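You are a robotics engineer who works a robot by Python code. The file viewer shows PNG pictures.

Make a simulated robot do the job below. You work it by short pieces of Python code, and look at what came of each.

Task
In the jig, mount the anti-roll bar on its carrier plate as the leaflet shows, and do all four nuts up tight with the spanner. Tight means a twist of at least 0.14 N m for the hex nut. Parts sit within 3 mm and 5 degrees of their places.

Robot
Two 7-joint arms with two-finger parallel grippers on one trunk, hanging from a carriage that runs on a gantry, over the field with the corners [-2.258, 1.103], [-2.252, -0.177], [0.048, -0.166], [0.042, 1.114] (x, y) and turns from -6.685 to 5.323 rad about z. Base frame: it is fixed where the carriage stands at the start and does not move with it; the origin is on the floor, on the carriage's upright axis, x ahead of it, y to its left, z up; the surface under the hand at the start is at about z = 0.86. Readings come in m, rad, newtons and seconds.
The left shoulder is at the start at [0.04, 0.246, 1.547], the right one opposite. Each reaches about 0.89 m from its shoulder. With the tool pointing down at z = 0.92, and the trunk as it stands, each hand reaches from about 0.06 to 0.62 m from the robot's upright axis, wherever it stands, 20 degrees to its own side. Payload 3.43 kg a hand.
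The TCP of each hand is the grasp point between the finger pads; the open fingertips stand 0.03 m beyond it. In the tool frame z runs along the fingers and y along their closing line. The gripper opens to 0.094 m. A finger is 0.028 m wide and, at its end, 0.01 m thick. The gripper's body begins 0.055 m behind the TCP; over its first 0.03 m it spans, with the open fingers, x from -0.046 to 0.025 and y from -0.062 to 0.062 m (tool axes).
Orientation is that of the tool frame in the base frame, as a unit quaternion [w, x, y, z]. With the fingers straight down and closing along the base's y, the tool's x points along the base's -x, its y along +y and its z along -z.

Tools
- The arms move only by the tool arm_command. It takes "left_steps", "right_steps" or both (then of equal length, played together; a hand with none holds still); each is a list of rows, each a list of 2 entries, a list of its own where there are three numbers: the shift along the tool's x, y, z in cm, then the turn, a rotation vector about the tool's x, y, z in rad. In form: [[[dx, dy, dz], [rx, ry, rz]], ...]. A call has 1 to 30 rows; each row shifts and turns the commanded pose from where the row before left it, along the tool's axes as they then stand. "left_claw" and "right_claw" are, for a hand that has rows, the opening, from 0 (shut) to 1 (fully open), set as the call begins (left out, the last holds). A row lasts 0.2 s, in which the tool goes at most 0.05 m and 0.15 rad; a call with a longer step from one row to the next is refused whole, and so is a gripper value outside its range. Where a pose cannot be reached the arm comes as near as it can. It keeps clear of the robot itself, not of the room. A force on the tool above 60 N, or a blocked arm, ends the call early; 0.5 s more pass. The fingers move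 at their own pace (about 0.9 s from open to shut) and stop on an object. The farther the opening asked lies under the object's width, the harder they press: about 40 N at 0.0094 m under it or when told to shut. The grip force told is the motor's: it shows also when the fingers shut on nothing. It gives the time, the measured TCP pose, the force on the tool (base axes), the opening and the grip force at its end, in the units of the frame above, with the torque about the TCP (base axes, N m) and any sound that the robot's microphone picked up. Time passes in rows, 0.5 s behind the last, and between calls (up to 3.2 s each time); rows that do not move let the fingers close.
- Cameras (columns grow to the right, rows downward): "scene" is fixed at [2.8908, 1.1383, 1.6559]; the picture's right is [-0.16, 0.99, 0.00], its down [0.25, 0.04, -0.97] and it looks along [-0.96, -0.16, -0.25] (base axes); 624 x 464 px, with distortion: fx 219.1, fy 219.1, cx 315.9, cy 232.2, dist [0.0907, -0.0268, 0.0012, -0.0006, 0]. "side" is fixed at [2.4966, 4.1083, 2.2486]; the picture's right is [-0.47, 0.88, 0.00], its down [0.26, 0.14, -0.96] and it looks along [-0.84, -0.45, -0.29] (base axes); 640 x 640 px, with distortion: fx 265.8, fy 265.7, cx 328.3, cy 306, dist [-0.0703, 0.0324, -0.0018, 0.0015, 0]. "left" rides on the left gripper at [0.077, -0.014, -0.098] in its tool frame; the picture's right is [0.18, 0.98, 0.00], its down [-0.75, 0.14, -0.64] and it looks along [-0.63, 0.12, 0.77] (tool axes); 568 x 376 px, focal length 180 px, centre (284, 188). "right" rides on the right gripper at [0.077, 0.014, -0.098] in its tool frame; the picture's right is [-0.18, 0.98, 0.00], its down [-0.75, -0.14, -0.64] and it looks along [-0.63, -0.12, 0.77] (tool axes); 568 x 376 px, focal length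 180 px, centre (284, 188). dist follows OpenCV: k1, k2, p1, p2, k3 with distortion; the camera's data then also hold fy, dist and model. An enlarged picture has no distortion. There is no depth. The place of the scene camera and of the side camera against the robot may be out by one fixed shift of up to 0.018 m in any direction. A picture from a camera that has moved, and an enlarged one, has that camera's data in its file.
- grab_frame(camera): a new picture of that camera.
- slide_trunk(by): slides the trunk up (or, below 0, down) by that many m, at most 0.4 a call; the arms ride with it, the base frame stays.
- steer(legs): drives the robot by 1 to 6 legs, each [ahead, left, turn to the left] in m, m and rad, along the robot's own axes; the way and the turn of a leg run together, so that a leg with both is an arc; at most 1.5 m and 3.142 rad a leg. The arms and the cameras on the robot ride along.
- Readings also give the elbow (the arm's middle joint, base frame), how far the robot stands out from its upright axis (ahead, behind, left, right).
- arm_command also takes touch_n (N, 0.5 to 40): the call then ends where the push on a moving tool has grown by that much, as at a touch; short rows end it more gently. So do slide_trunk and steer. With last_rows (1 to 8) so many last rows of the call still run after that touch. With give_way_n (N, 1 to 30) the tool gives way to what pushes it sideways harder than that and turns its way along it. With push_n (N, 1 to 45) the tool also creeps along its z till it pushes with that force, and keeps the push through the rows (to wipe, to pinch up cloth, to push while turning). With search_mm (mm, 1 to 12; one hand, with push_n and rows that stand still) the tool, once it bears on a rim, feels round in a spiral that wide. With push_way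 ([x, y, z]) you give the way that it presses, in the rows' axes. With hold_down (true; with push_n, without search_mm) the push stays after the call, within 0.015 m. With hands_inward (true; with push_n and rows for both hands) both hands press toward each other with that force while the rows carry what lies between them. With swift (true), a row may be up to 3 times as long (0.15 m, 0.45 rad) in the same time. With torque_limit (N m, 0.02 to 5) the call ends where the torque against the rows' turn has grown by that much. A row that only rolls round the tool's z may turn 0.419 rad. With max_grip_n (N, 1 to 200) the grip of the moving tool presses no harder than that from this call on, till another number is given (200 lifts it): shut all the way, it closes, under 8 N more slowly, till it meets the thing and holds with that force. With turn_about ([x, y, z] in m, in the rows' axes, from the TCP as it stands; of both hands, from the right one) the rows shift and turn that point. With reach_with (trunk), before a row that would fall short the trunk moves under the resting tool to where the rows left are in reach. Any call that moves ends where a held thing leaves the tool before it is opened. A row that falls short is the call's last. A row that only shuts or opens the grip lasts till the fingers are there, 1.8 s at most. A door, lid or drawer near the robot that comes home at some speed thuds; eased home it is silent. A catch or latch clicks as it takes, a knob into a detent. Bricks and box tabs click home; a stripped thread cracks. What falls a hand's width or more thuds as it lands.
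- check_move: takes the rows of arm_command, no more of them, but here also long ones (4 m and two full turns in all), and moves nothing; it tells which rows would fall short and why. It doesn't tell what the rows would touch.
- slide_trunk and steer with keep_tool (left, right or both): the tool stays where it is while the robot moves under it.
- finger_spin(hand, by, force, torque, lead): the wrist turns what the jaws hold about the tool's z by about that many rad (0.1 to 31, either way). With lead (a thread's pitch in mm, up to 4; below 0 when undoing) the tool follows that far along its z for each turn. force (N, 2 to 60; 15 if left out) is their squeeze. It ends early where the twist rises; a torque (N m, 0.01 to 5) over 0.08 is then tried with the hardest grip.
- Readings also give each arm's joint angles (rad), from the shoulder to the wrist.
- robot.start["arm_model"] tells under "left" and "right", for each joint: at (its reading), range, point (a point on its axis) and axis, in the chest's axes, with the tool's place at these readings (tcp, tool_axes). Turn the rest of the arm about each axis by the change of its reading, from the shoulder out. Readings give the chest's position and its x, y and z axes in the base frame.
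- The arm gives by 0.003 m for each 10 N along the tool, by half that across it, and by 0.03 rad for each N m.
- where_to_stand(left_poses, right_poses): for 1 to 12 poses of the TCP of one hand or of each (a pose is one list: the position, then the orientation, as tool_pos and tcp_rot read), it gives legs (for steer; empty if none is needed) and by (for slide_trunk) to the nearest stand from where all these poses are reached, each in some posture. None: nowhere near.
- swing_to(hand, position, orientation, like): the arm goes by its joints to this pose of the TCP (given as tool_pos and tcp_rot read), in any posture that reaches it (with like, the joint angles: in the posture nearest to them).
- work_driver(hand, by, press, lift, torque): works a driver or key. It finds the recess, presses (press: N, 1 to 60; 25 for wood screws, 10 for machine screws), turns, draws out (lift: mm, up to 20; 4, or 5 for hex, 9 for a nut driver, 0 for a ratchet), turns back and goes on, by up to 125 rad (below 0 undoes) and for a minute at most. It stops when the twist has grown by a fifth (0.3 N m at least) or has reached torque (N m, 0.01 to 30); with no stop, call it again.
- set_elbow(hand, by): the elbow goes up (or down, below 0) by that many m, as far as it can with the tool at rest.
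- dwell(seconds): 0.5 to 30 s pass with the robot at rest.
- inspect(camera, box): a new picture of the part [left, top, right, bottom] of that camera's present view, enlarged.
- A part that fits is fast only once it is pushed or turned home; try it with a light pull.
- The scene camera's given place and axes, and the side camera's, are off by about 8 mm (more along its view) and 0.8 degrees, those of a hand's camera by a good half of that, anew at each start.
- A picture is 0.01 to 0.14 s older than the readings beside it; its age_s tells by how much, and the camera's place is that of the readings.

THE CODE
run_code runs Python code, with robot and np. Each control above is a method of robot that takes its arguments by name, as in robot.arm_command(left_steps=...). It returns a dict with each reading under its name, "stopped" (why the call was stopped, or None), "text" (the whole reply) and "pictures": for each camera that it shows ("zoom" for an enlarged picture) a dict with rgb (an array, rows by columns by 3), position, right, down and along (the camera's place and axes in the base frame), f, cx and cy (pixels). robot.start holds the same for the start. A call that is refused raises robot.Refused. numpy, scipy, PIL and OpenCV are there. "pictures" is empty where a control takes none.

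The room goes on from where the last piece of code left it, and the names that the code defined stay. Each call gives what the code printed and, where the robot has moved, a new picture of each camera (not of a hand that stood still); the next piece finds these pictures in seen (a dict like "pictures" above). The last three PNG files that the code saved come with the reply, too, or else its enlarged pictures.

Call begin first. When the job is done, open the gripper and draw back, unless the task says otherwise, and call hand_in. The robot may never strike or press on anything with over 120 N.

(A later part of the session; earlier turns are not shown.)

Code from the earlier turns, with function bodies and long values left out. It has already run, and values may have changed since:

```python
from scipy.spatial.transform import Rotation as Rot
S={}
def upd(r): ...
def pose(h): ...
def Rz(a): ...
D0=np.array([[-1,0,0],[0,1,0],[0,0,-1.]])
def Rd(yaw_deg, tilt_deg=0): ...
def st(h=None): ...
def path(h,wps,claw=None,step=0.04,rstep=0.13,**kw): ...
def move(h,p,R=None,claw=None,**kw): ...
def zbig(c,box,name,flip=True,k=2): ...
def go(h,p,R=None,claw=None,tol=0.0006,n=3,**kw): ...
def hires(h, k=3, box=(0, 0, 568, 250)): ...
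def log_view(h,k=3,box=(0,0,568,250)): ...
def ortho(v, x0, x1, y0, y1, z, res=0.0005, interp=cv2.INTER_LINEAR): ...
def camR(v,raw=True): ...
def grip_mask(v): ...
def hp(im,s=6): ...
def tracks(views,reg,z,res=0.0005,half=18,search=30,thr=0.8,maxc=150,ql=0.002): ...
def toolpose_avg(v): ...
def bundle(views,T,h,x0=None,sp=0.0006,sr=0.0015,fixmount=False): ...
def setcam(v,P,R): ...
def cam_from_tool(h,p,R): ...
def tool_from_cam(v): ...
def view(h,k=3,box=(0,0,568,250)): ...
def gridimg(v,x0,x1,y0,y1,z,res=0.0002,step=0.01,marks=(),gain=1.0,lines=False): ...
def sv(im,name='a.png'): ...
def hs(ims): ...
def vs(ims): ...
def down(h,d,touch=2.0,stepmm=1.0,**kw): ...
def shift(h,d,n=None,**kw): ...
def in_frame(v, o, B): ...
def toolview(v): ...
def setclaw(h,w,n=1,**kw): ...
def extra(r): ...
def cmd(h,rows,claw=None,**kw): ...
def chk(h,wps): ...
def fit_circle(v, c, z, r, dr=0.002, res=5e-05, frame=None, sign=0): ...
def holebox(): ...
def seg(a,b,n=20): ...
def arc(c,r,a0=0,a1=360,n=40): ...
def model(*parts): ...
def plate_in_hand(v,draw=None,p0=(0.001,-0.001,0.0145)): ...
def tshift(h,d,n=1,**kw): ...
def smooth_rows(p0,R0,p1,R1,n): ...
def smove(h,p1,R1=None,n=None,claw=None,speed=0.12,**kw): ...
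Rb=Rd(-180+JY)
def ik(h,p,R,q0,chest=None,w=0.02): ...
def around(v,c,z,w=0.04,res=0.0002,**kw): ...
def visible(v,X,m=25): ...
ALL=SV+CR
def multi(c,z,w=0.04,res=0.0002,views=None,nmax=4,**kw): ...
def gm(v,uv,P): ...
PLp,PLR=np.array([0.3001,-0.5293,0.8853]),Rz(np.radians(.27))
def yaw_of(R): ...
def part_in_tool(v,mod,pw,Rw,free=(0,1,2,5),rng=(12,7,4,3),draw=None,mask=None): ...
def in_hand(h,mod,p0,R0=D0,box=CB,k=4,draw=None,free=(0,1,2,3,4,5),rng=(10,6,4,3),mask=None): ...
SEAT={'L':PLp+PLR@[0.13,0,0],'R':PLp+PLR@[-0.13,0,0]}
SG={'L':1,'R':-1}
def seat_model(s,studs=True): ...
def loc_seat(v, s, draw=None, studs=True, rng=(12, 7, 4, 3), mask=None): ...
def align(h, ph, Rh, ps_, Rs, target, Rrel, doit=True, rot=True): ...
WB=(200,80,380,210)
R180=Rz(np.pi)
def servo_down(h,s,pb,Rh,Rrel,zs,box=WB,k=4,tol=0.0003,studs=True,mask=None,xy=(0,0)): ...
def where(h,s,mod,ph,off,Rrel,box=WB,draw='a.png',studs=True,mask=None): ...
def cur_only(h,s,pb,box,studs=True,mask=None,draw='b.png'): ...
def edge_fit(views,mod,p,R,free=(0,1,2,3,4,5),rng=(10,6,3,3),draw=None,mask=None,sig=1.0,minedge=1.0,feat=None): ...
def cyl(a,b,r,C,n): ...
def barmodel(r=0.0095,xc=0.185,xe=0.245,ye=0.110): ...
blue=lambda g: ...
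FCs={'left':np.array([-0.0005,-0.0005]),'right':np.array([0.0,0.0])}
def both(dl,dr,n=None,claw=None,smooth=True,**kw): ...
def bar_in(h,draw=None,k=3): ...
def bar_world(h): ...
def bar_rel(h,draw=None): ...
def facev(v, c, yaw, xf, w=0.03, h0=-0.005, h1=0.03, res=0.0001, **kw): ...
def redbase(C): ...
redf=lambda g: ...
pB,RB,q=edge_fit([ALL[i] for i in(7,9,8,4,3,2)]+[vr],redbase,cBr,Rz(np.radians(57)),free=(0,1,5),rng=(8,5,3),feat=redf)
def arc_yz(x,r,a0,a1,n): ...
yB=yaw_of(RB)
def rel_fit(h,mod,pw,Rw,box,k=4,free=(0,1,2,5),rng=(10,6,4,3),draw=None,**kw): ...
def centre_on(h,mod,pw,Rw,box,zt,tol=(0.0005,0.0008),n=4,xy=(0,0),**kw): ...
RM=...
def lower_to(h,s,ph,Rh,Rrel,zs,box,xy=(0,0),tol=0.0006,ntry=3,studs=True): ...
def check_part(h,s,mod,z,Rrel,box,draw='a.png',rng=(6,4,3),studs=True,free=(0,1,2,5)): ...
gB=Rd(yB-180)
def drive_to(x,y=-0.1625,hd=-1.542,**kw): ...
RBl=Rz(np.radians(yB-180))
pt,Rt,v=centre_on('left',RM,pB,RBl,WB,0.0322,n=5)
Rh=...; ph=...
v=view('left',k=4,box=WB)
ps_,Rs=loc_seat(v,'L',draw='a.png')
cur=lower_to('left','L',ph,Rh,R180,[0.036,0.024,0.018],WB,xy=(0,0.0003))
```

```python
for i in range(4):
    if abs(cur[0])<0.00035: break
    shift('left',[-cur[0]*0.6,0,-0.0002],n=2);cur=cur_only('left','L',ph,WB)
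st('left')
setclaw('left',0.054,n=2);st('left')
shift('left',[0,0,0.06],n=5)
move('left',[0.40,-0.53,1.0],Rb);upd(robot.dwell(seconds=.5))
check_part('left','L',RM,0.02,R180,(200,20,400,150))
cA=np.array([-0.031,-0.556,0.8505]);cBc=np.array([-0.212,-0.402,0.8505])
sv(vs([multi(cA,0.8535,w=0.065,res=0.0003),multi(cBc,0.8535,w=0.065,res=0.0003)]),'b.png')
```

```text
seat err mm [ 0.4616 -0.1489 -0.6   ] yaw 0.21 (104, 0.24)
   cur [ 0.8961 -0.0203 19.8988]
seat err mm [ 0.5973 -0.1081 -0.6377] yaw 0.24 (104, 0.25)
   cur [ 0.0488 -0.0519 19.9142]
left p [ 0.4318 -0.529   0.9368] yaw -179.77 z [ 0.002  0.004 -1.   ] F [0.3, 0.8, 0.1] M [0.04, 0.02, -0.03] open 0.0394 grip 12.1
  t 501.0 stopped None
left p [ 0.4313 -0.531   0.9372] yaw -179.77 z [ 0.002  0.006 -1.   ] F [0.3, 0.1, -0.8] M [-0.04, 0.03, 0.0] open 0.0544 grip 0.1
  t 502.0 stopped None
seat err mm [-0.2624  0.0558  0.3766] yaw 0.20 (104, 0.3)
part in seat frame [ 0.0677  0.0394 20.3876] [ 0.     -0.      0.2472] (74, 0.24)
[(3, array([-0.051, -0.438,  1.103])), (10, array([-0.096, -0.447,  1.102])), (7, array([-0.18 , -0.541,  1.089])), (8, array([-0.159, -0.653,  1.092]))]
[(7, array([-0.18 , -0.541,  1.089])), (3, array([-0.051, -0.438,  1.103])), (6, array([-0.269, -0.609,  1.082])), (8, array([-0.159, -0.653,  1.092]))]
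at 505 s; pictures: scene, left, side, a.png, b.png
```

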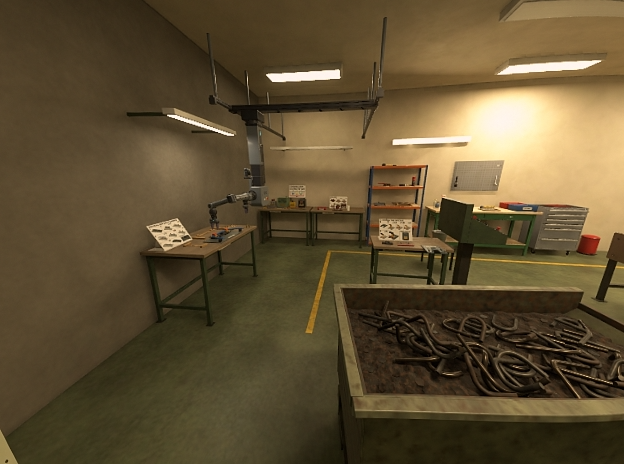

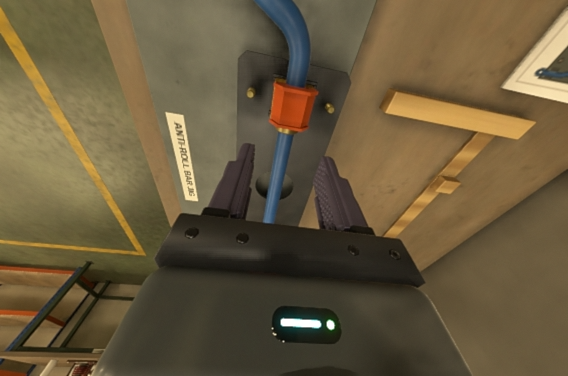

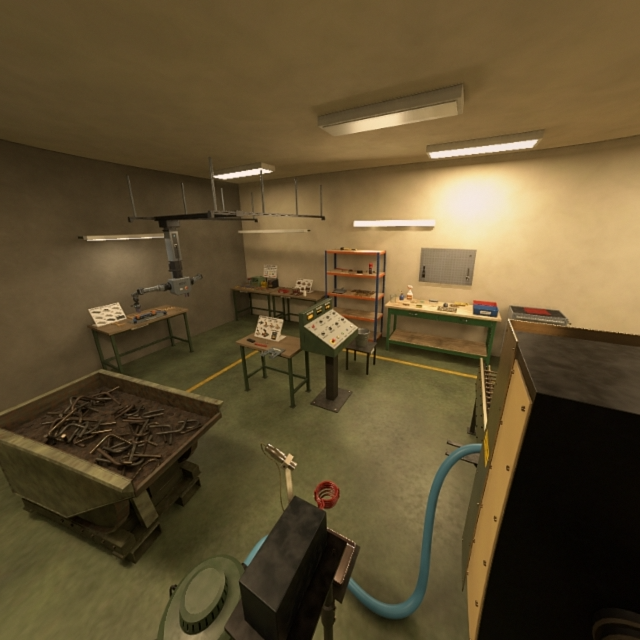

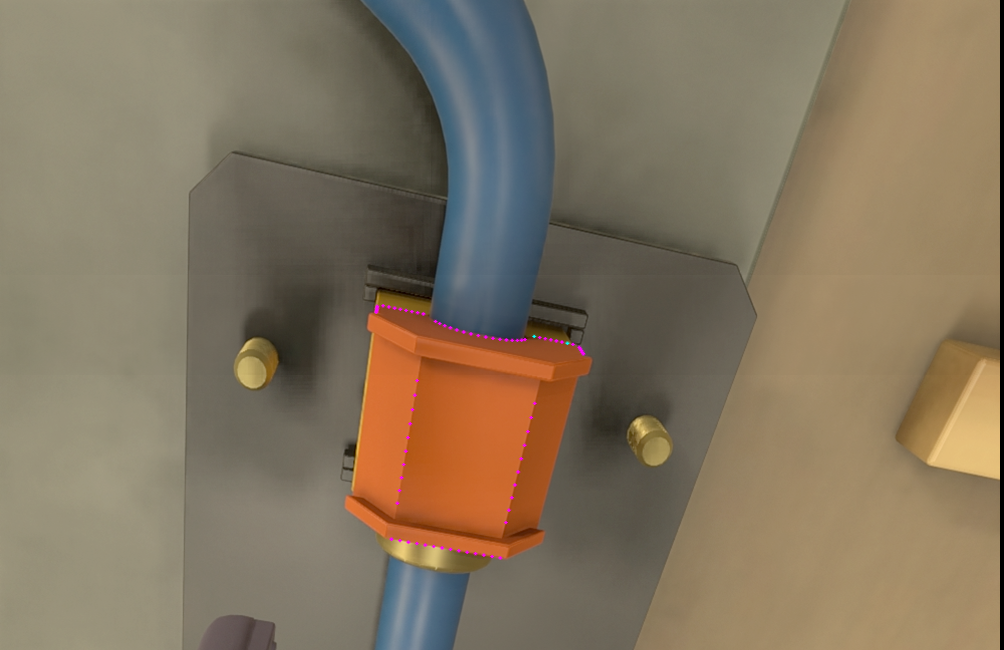

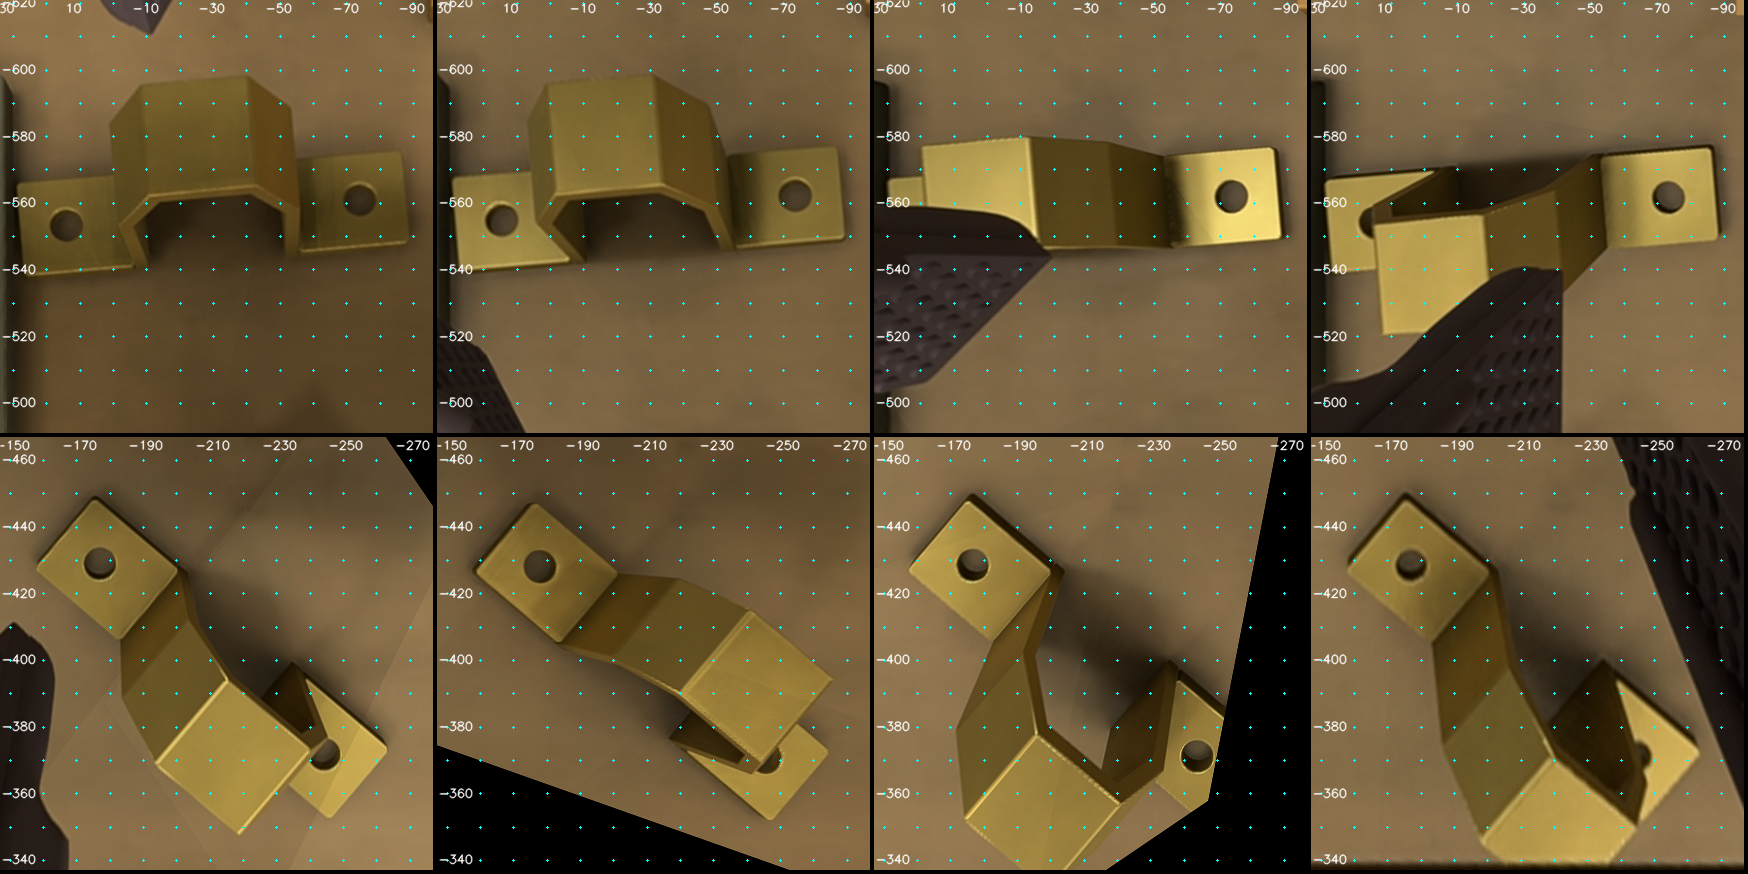

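```python
KM0=model(*[arc([0,s*.044,.003],.00475,n=24) for s in(1,-1)])
pKA,RKA,q=edge_fit([ALL[3],ALL[10]],KM0,[-0.0295,-0.558,0.8505],Rz(np.radians(94.5)),free=(0,1,5),rng=(5,3));print(pKA,yaw_of(RKA),q)
pKB,RKB,q=edge_fit([ALL[7],ALL[6]],KM0,[-0.2105,-0.400,0.8505],Rz(np.radians(49.6)),free=(0,1,5),rng=(5,3));print(pKB,yaw_of(RKB),q)
gK=Rd(yaw_of(RKA))
wp=[([0.1,-0.55,1.02],Rd(-220)),([*pKA[:2],1.0],gK),([*pKA[:2],0.945],gK)]
print(chk('left',wp+[([*pKA[:2],0.89],gK)]))
path('left',wp,claw=0.72);upd(robot.dwell(seconds=.5));st('left')
v=view('left',k=5,box=(190,60,390,210));sv(v['rgb'],'a.png')
sv(vs([facev(v,pKA,yaw_of(RKA),-0.014,w=0.065,h1=0.05,gain=1.3),gridimg(in_frame(v,pKA,Rz(np.radians(yaw_of(RKA)-90))),-.065,.065,-.02,.02,0.003,0.0001,step=0.005)]),'b.png')
```

```text
[-0.0297 -0.5577  0.8505] 95.70753967679715 (96, 0.39)
[-0.2105 -0.4003  0.8505] 49.71052263737608 (92, 0.59)
every row is in reach
left p [-0.0281 -0.557   0.9476] yaw 95.75 z [ 0. -0. -1.] F [-0.5, -0.1, 0.2] M [0.02, 0.0, -0.02] open 0.0675 grip 0.1
  t 509.6 stopped None
at 510 s; pictures: scene, left, side, a.png, b.png
```

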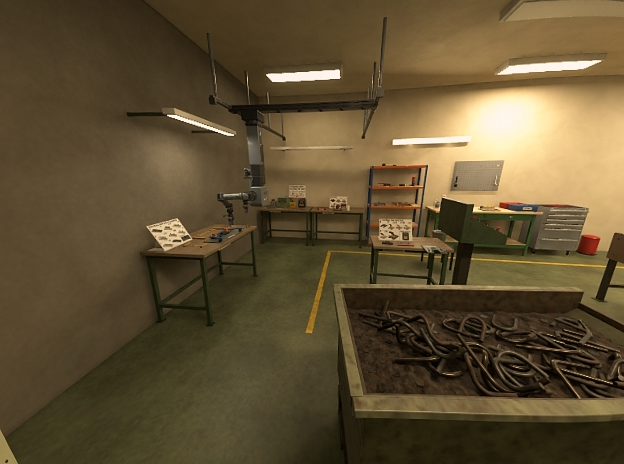

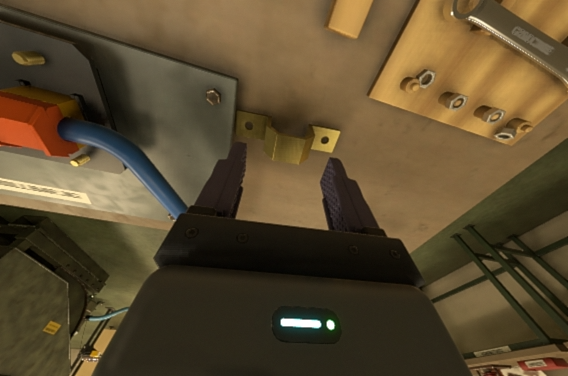

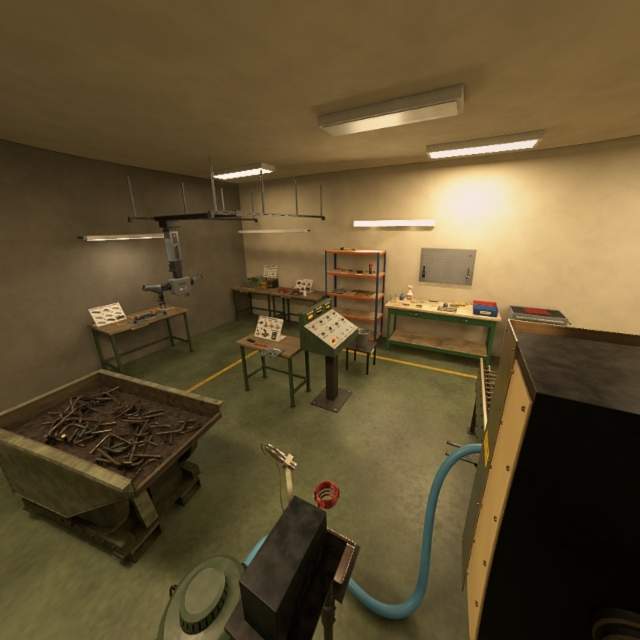

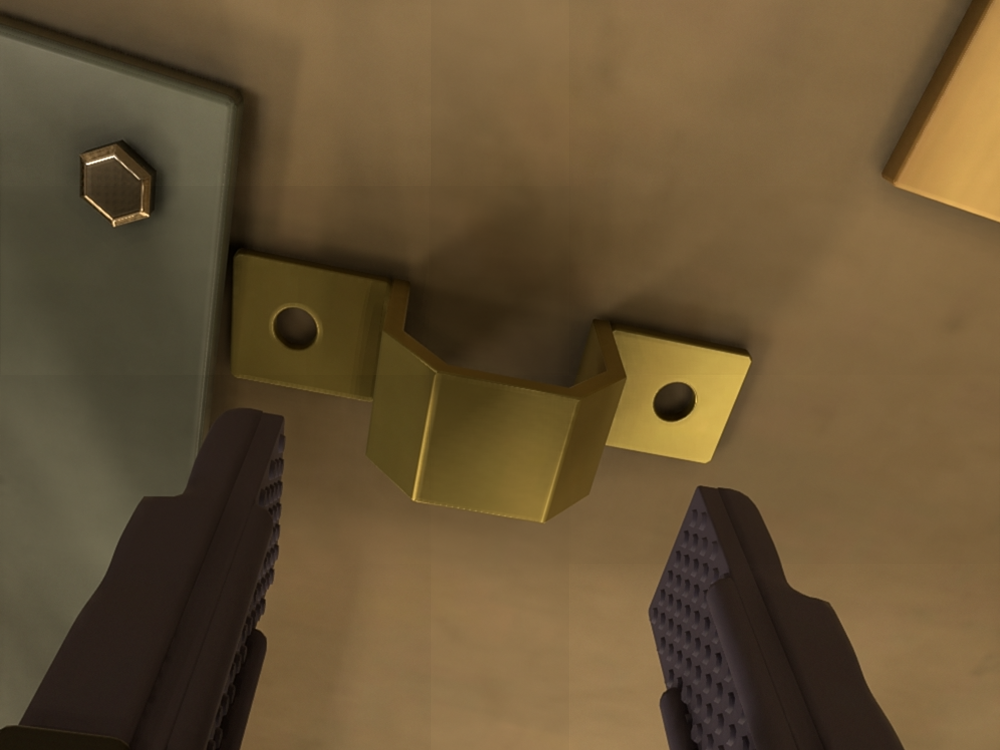

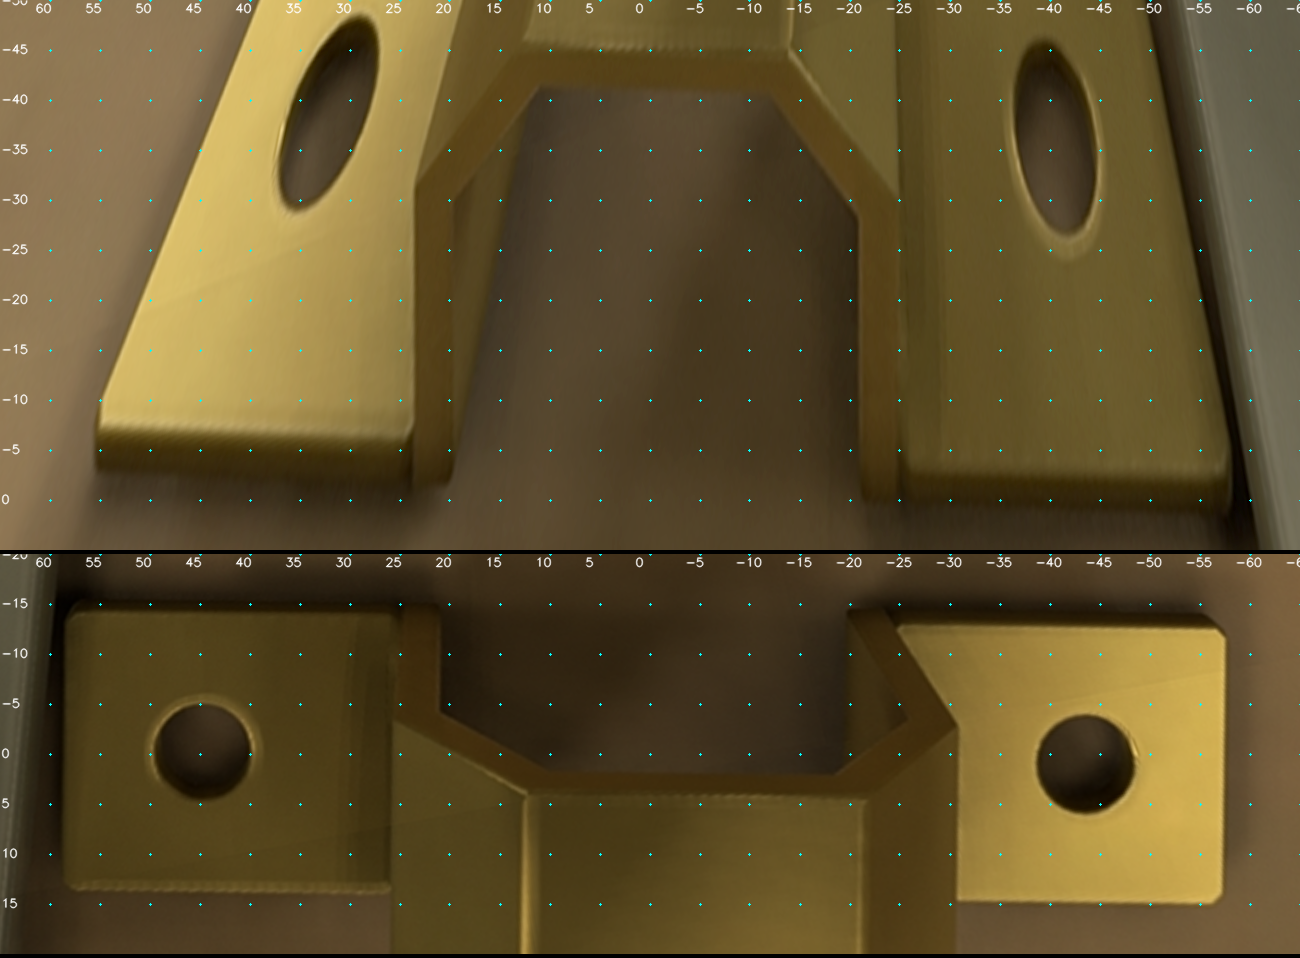

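```python
KM=model(*[arc([0,s*.044,.004],.0048,n=24) for s in(1,-1)],seg([-.014,-.010,.0405],[-.014,.010,.0405],10),seg([.014,-.012,.0445],[.014,.012,.0445],10),
  *[seg([-.012,s*.0578,.0037],[.012,s*.0578,.0037],10) for s in(1,-1)],*[seg([-.014,s*.027,0.0003],[-.014,s*.056,0.0003],12) for s in(1,-1)])
def fmask(w):
    # points hidden by the fingers (opening w), for views in any frame
    def m(v,uv,P):
        tp,tR=tool_from_cam(v);Q=(P-tp)@tR;C=(v['position']-tp)@tR;ok=np.ones(len(P),bool)
        for t in np.linspace(0.02,0.75,60):
            X=Q+(C-Q)*t;ay=np.abs(X[:,1])-w/2
            ok&=~((np.abs(X[:,0])<0.0155)&(X[:,2]<0.031)&(ay>-0.001)&(ay<np.where(X[:,2]>0.013,0.0115,0.018)))
        return ok
    return m
KB=(180,70,400,210)
p,R,pt,Rt,v=rel_fit('left',KM,pKA,Rz(np.radians(95)),KB,draw='a.png',mask=fmask(0.068))
gK=Rd(yaw_of(R));go('left',[*p[:2],0.915],gK,n=1)
pt,Rt,v=centre_on('left',KM,p,R,KB,0.043,tol=(0.001,0.001),mask=fmask(0.068));st('left')
setclaw('left',0,n=2,max_grip_n=15);st('left')
smove('left',pose('left')[0]+[0,0,0.12]);st('left')
ph,Rh,v=in_hand('left',KM,pt,box=KB,k=5,draw='b.png',mask=fmask(0.049))
```

```text
world [-0.0291 -0.5575  0.8502] yaw 94.99 | in tool mm [ 1.12    1.8987 97.3039] rot [-0.0124 -0.0896  0.7797] (108, 0.28)
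 world [-0.0287 -0.5577  0.8507] yaw 94.95 | in tool mm [ 0.2666  1.4499 64.005 ] rot [-0.0055 -0.012  -0.2415] (81, 0.33)
 world [-0.0293 -0.5569  0.8505] yaw 95.06 | in tool mm [-1.7069  0.5082 41.0842] rot [-0.0301 -0.0322 -0.2355] (49, 0.42)
 world [-0.029  -0.5534  0.8461] yaw 94.93 | in tool mm [-4.8244 -3.2091 47.8981] rot [ 0.041  -0.0772 -0.1986] (51, 0.51)
 world [-0.0285 -0.5535  0.8459] yaw 94.69 | in tool mm [ 0.1427 -1.0142 43.3299] rot [ 0.0124 -0.0491  0.0578] (40, 0.36)
left p [-0.029  -0.5539  0.8888] yaw 94.78 z [ 0. -0. -1.] F [0.4, 0.0, 0.3] M [-0.01, -0.01, 0.02] open 0.0675 grip 0.2
  t 514.9 stopped None
left p [-0.03   -0.5548  0.89  ] yaw 94.78 z [ 0. -0. -1.] F [0.0, -0.2, 1.4] M [-0.05, -0.03, -0.02] open 0.0486 grip 12.3
  t 517.4 stopped None
left p [-0.0286 -0.5546  1.0088] yaw 94.78 z [-0.0027 -0.0029 -1.    ] F [-0.8, 0.4, -1.8] M [0.02, 0.01, -0.01] open 0.0486 grip 11.6
  t 520.3 stopped None
in hand mm [ 0.979  -0.4548 41.442 ] rot deg [ 1.1397 -0.2897  1.8102] (65, 0.6)
at 520 s; pictures: scene, left, side, a.png, b.png
```

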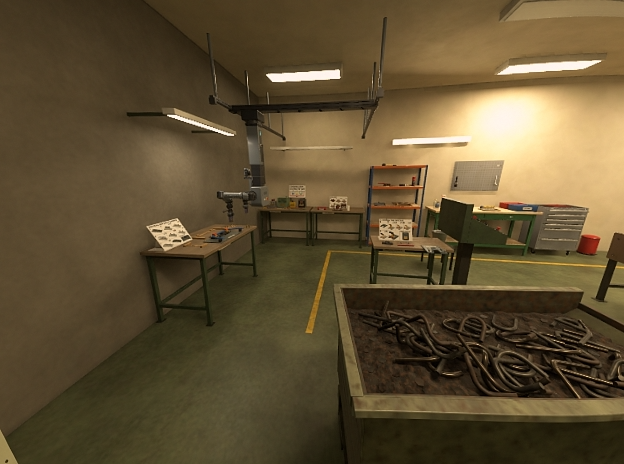

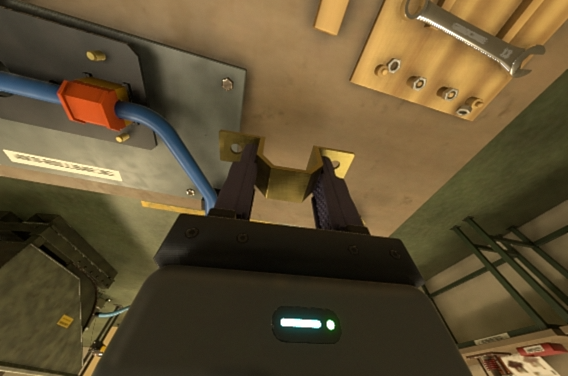

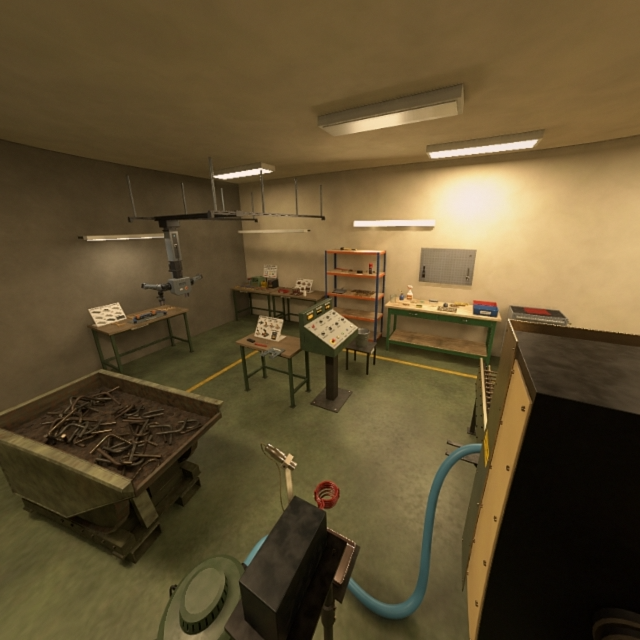

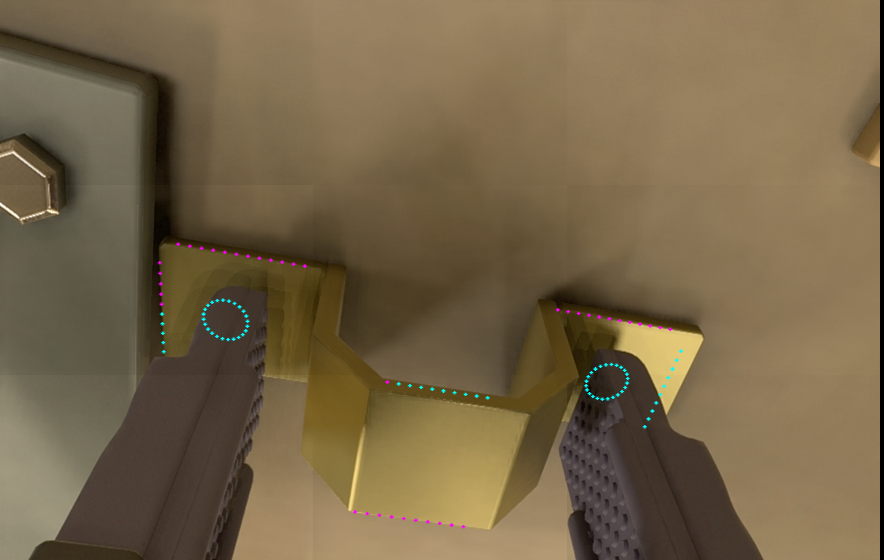

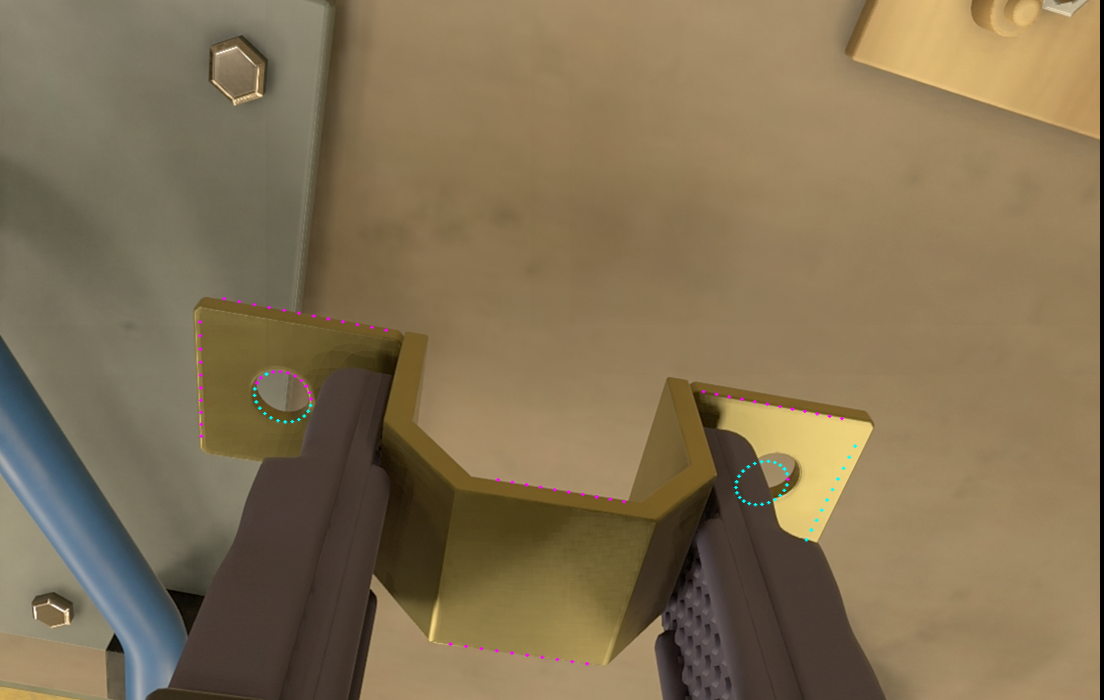

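```python
KM=model(*[arc([0,s*.044,.004],.0048,n=24) for s in(1,-1)],seg([-.014,-.010,.0405],[-.014,.010,.0405],10),seg([.014,-.012,.0445],[.014,.012,.0445],10),
  *[seg([-.012,s*.0578,.0037],[.012,s*.0578,.0037],12) for s in(1,-1)],*[seg([-.014,s*.027,0.0003],[-.014,s*.056,0.0003],12) for s in(1,-1)],
  *[seg([-.014,s*.0206,0.0],[-.014,s*.024,0.0],3) for s in(1,-1)],*[seg([.0137,s*.045,0.0037],[.0137,s*.056,0.0037],5) for s in(1,-1)])
for fr in((0,1,2,5),(0,1,2,3,4,5)):
    ph,Rh,q=edge_fit(toolview(v),KM,[0.0027,-0.0005,0.0395],D0,free=fr,rng=(7,4,3),draw='a.png',mask=fmask(0.0486));print(ph*1000,np.degrees(Rot.from_matrix(Rh@D0).as_rotvec()),q)
```

```text
[ 2.9754 -0.2131 39.2991] [ 0.      0.     -0.0033] (89, 0.32)
[ 2.7812  0.0189 39.88  ] [-0.076   0.5804 -0.039 ] (85, 0.19)
at 520 s; pictures: a.png
```

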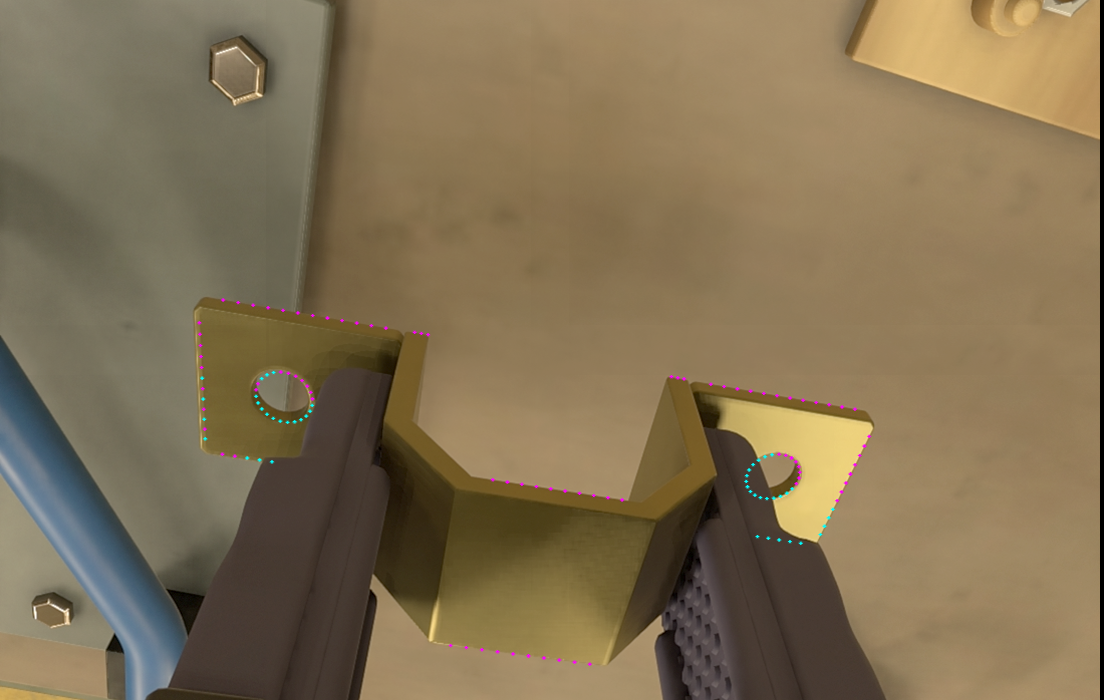

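```python
ph=np.array([0.00295,-0.00045,0.0393]);Rh=D0.copy()
tgt=SEAT['L']-Rb@ph
smove('left',[*tgt[:2],1.01],Rb,speed=0.25)
go('left',[*tgt[:2],0.976],Rb,n=1);st('left')
def seat_model(s,studs=True):
    g=SG[s]
    parts=[seg([g*.0,.06,0],[g*.026,.06,0],20),seg([g*.0,-.06,0],[g*.026,-.06,0],20),seg([g*.035,-.05,-.005],[g*.035,-.02,-.005],14),seg([g*.035,.028,-.005],[g*.035,.05,-.005],12)]
    parts+=[seg([g*.0345,t*.0525,0],[g*.0275,t*.0595,0],4) for t in(1,-1)]
    if studs: parts+=[arc([0,y,.0138],.00305,n=24) for y in(.044,-.044)]
    return model(*parts)
v=view('left',k=4,box=KB);ps_,Rs=loc_seat(v,'L',draw='a.png');ps2,Rs2=loc_seat(v,'L',studs=False,draw='b.png');print((ps2-ps_)*1000)
cur=align('left',ph,Rh,ps_,Rs,[0,0,None],R180,rot='z')
```

```text
left p [ 0.4265 -0.529   0.9754] yaw -179.77 z [ 0.    -0.002 -1.   ] F [0.3, 0.2, -1.0] M [-0.01, 0.03, 0.01] open 0.0486 grip 12.4
  t 525.6 stopped None
seat err mm [ 0.1039  0.0052 -0.3373] yaw 0.25 (120, 0.22)
seat err mm [-0.5174 -0.2399 -0.3004] yaw 1.17 (73, 0.34)
[-0.6222  0.2427 -0.0366]
part in seat frame mm [-0.3483  0.1233 52.1677] rot needed deg (tool axes) [ 0.106  -0.0211 -0.0244]
at 526 s; pictures: scene, left, side, a.png, b.png
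```

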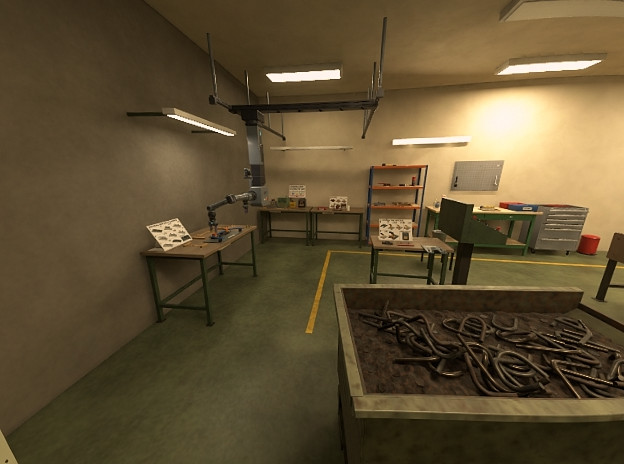

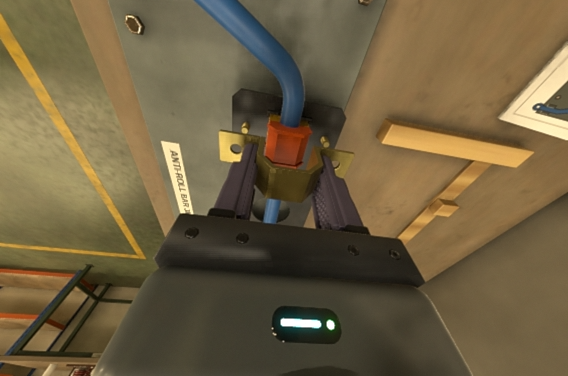

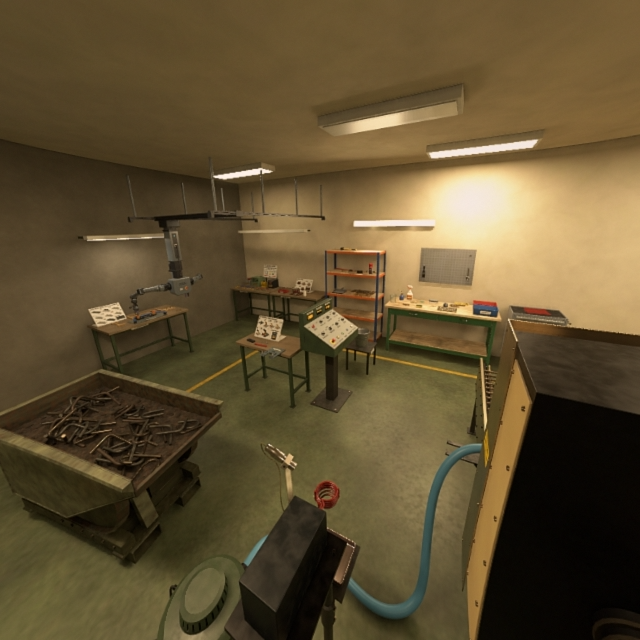

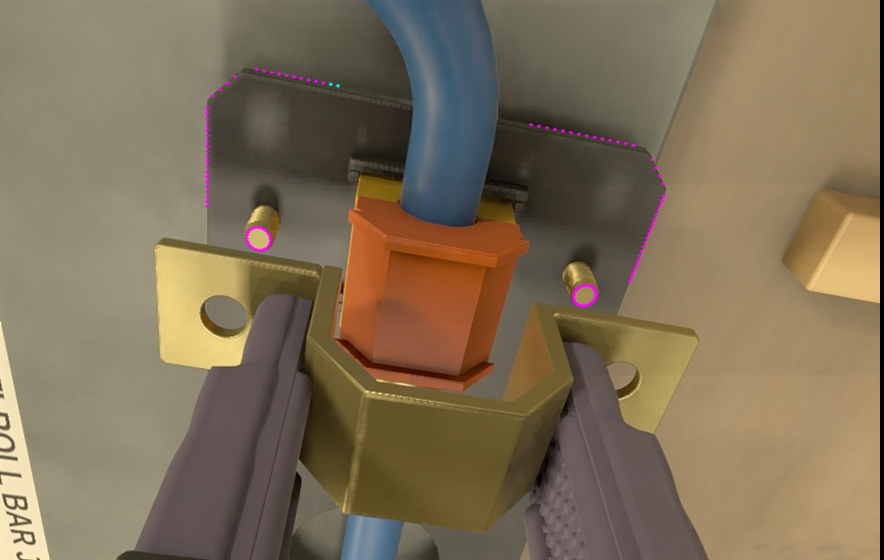

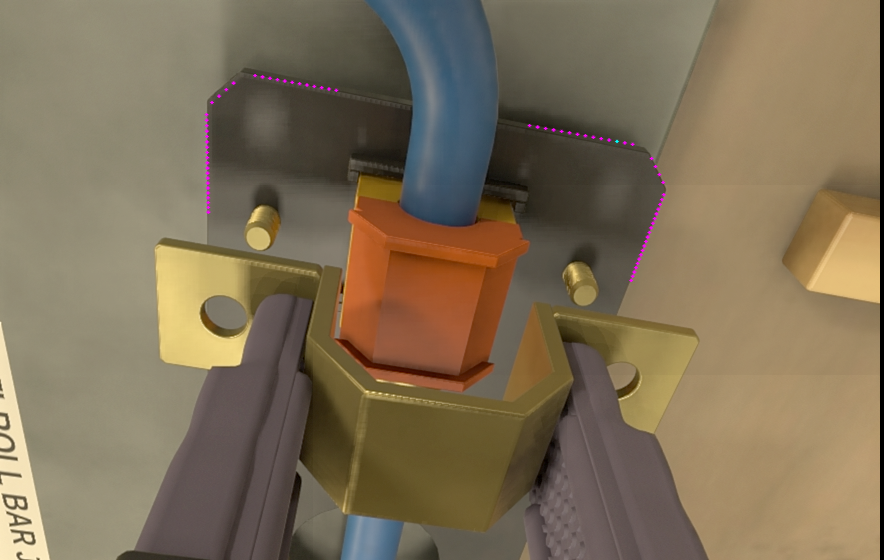

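```python
REDX={'L':0.0,'R':-0.0003}
_seat_model0=seat_model
def seat_model(s,studs=True):
    if studs: return _seat_model0(s,True)
    g=SG[s];o=np.array([REDX[s],0,0.0202]);Rr=R180 if s=='L' else np.eye(3)
    P,T=model(*[seg([-.018,t*.0105,0],[-.018,t*.0195,0],8) for t in(1,-1)],arc_yz(-.018,.01,25,155,16))
    return model((o+P@Rr.T,T@Rr.T),seg([g*.005,.06,0],[g*.026,.06,0],20),seg([g*.005,-.06,0],[g*.026,-.06,0],20))
def loc_seat(v,s,draw=None,studs=True,rng=None,mask=None):
    p,R,q=edge_fit(v,seat_model(s,studs),SEAT[s]+[0.0005,-0.0003,0],PLR,free=(0,1,2,5) if studs else (0,1,2),rng=rng or ((12,7,4,3) if studs else (7,4,3)),draw=draw,mask=mask)
    tp,tR=tool_from_cam(v);print('seat err mm',(p-SEAT[s])*1000,'yaw %.2f'%yaw_of(R),q)
    return tR.T@(p-tp),tR.T@R
ps2,Rs2=loc_seat(v,'L',studs=False,draw='a.png');print((ps2-ps_)*1000)
cur=lower_to('left','L',ph,Rh,R180,[0.036,0.026,0.016,0.008,-0.002],KB,xy=(0,0),studs=False)
```

```text
seat err mm [ 0.1429 -0.0055 -0.362 ] yaw 0.27 (70, 0.09)
[0.039  0.0108 0.0248]
seat err mm [ 0.4857  0.3577 -0.3678] yaw 0.27 (71, 0.32)
   cur [ 0.4573  0.3004 51.4902]
seat err mm [ 0.6784  0.2959 -0.2682] yaw 0.27 (72, 0.27)
   cur [ 0.9435  0.234  37.2254]
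seat err mm [ 0.3775  0.1882 -0.0874] yaw 0.27 (71, 0.25)
   cur [ 0.8391 -0.583  37.5885]
seat err mm [0.2051 0.4027 0.135 ] yaw 0.27 (71, 0.21)
   cur [ 0.6056  0.4451 37.1114]
seat err mm [ 0.538   0.1272 -0.3796] yaw 0.27 (71, 0.27)
   cur [-1.4011  0.8734 26.5142]
seat err mm [ 0.5248  0.3164 -0.1033] yaw 0.27 (71, 0.17)
   cur [-0.4497 -0.5228 26.9364]
   >> stopped in row 9 (left hand): the force on the tool changed by as much as was asked; the commanded pose now lies on the row's line, as far along as the tool got
seat err mm [0.5349 0.0965 0.0927] yaw 0.27 (71, 0.25)
   end [-0.9774 -0.6024 19.9669]
left p [ 0.4257 -0.5297  0.9445] yaw -179.77 z [ 0.  0. -1.] F [0.7, -0.4, -1.6] M [0.04, 0.0, 0.02] open 0.0486 grip 11.8
  t 537.1 stopped stopped in row 9 (left hand): the force on the tool changed by as much as was asked; the commanded pose now lies on the row's line, as far along as the tool got
at 537 s; pictures: scene, left, side, a.png, b.png
```

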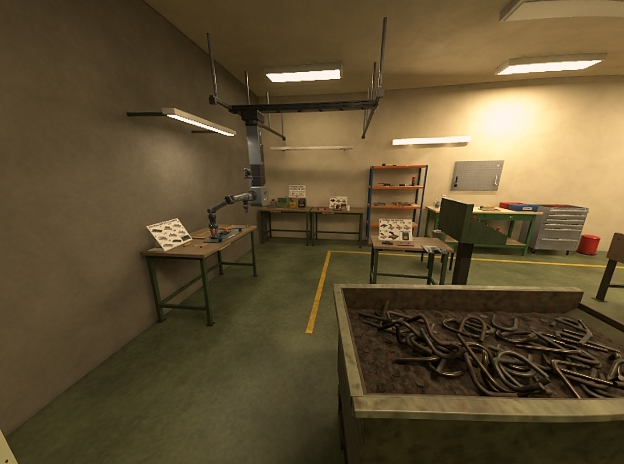

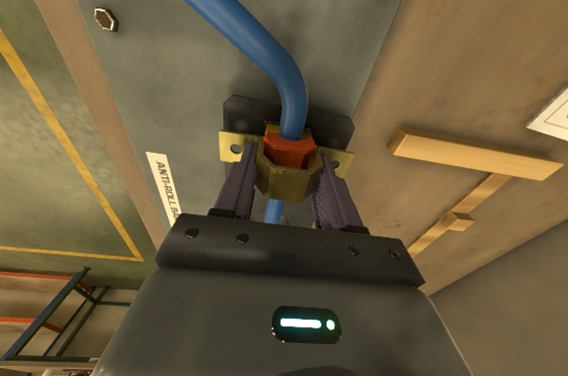

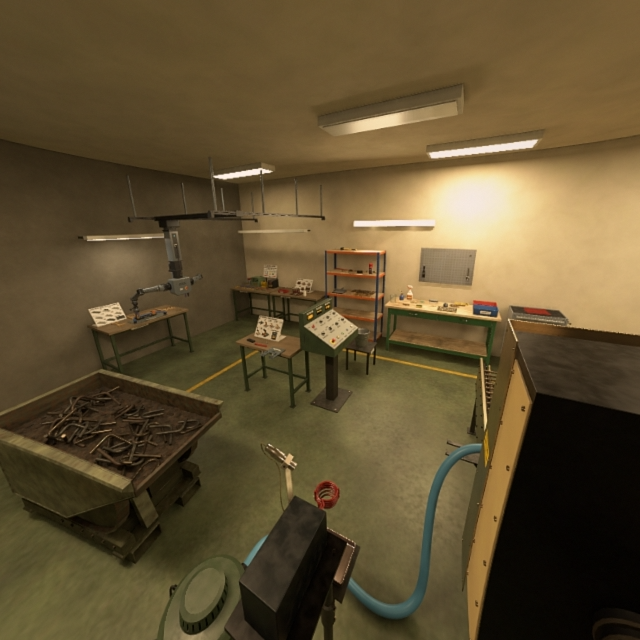

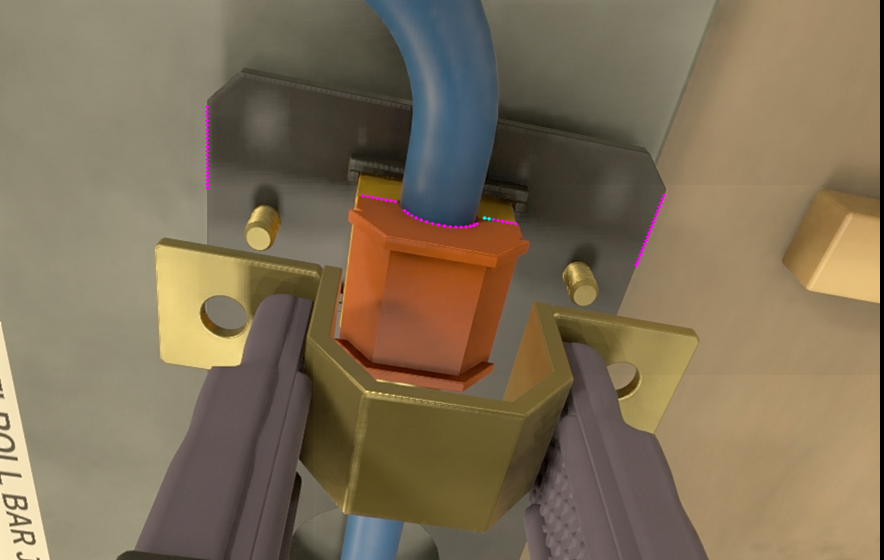

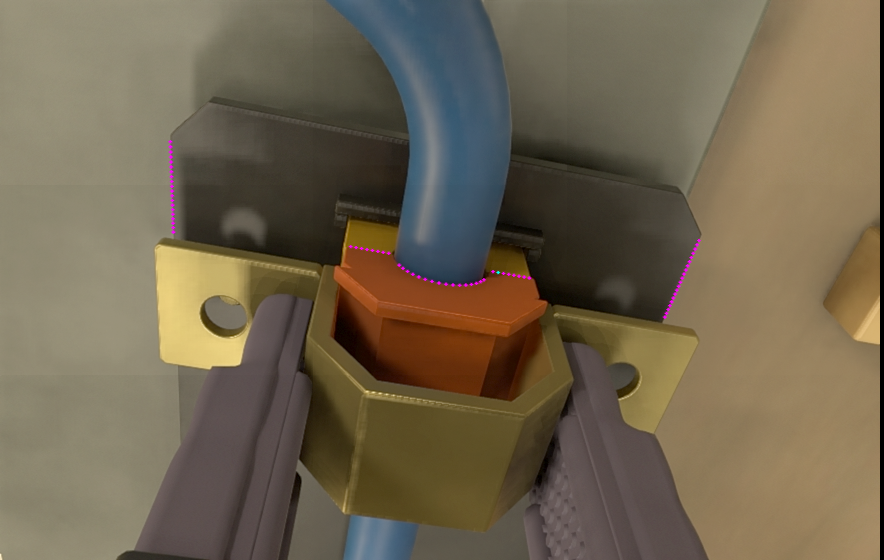

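```python
def finish_down(h,s,ph,box,xy=(0,0),zend=0.001,ntry=10,studs=False):
    for i in range(ntry):
        cur=cur_only(h,s,ph,box,studs=studs)
        if cur[2]<zend: break
        e=np.array(xy)-cur[:2]
        shift(h,[e[0]*.8,e[1]*.8,0],n=2)
        r=down(h,min(0.008,cur[2]+0.002),touch=4,stepmm=0.8);st(h)
    return cur
cur=finish_down('left','L',ph,KB,xy=(0,0.0002),ntry=6)
```

```text
seat err mm [0.5373 0.0929 0.0826] yaw 0.27 (71, 0.25)
   cur [-0.9797 -0.5988 19.977 ]
   >> stopped in row 5 (left hand): the force on the tool changed by as much as was asked; the commanded pose now lies on the row's line, as far along as the tool got
left p [ 0.4283 -0.5297  0.9442] yaw -179.77 z [ 0.  0. -1.] F [-0.3, 0.4, 0.5] M [0.03, 0.02, -0.02] open 0.0486 grip 12.1
  t 539.1 stopped stopped in row 5 (left hand): the force on the tool changed by as much as was asked; the commanded pose now lies on the row's line, as far along as the tool got
seat err mm [0.9346 0.3115 0.0335] yaw 0.27 (71, 0.25)
   cur [ 0.3655 -0.5923 19.5765]
   >> stopped in row 4 (left hand): the force on the tool changed by as much as was asked; the commanded pose now lies on the row's line, as far along as the tool got
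left p [ 0.4285 -0.5297  0.9441] yaw -179.77 z [ 0.  0. -1.] F [-0.8, 0.5, 0.5] M [0.03, 0.05, 0.0] open 0.0486 grip 11.6
  t 540.9 stopped stopped in row 4 (left hand): the force on the tool changed by as much as was asked; the commanded pose now lies on the row's line, as far along as the tool got
seat err mm [ 1.0993  0.3009 -0.0215] yaw 0.27 (72, 0.25)
   cur [ 0.6207 -0.5937 19.5591]
left p [ 0.4268 -0.5276  0.9373] yaw -179.77 z [ 0.    -0.002 -1.   ] F [0.3, -0.2, -2.2] M [-0.01, -0.02, 0.01] open 0.0486 grip 11.8
  t 543.9 stopped None
seat err mm [0.1379 0.6753 0.269 ] yaw 0.27 (70, 0.22)
   cur [-0.622   0.875  12.2042]
left p [ 0.4281 -0.531   0.9291] yaw -179.77 z [-0.     0.002 -1.   ] F [-0.4, 2.8, -0.1] M [0.1, 0.05, 0.04] open 0.0486 grip 11.8
  t 546.7 stopped None
seat err mm [ 0.1655 -0.8282 -0.0988] yaw 0.27 (69, 0.24)
   cur [ 0.4595 -0.1953  4.8272]
   >> stopped in row 9 (left hand): the force on the tool changed by as much as was asked; the commanded pose now lies on the row's line, as far along as the tool got
left p [ 0.4279 -0.5288  0.9237] yaw -179.77 z [ 0.  0. -1.] F [0.4, 0.6, -0.3] M [0.02, 0.02, 0.02] open 0.0486 grip 11.4
  t 549.5 stopped stopped in row 9 (left hand): the force on the tool changed by as much as was asked; the commanded pose now lies on the row's line, as far along as the tool got
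seat err mm [0.6189 0.0986 0.1048] yaw 0.27 (66, 0.3)
   cur [ 0.4423  0.2323 -0.1622]
at 549 s; pictures: scene, left, side, b.png
```

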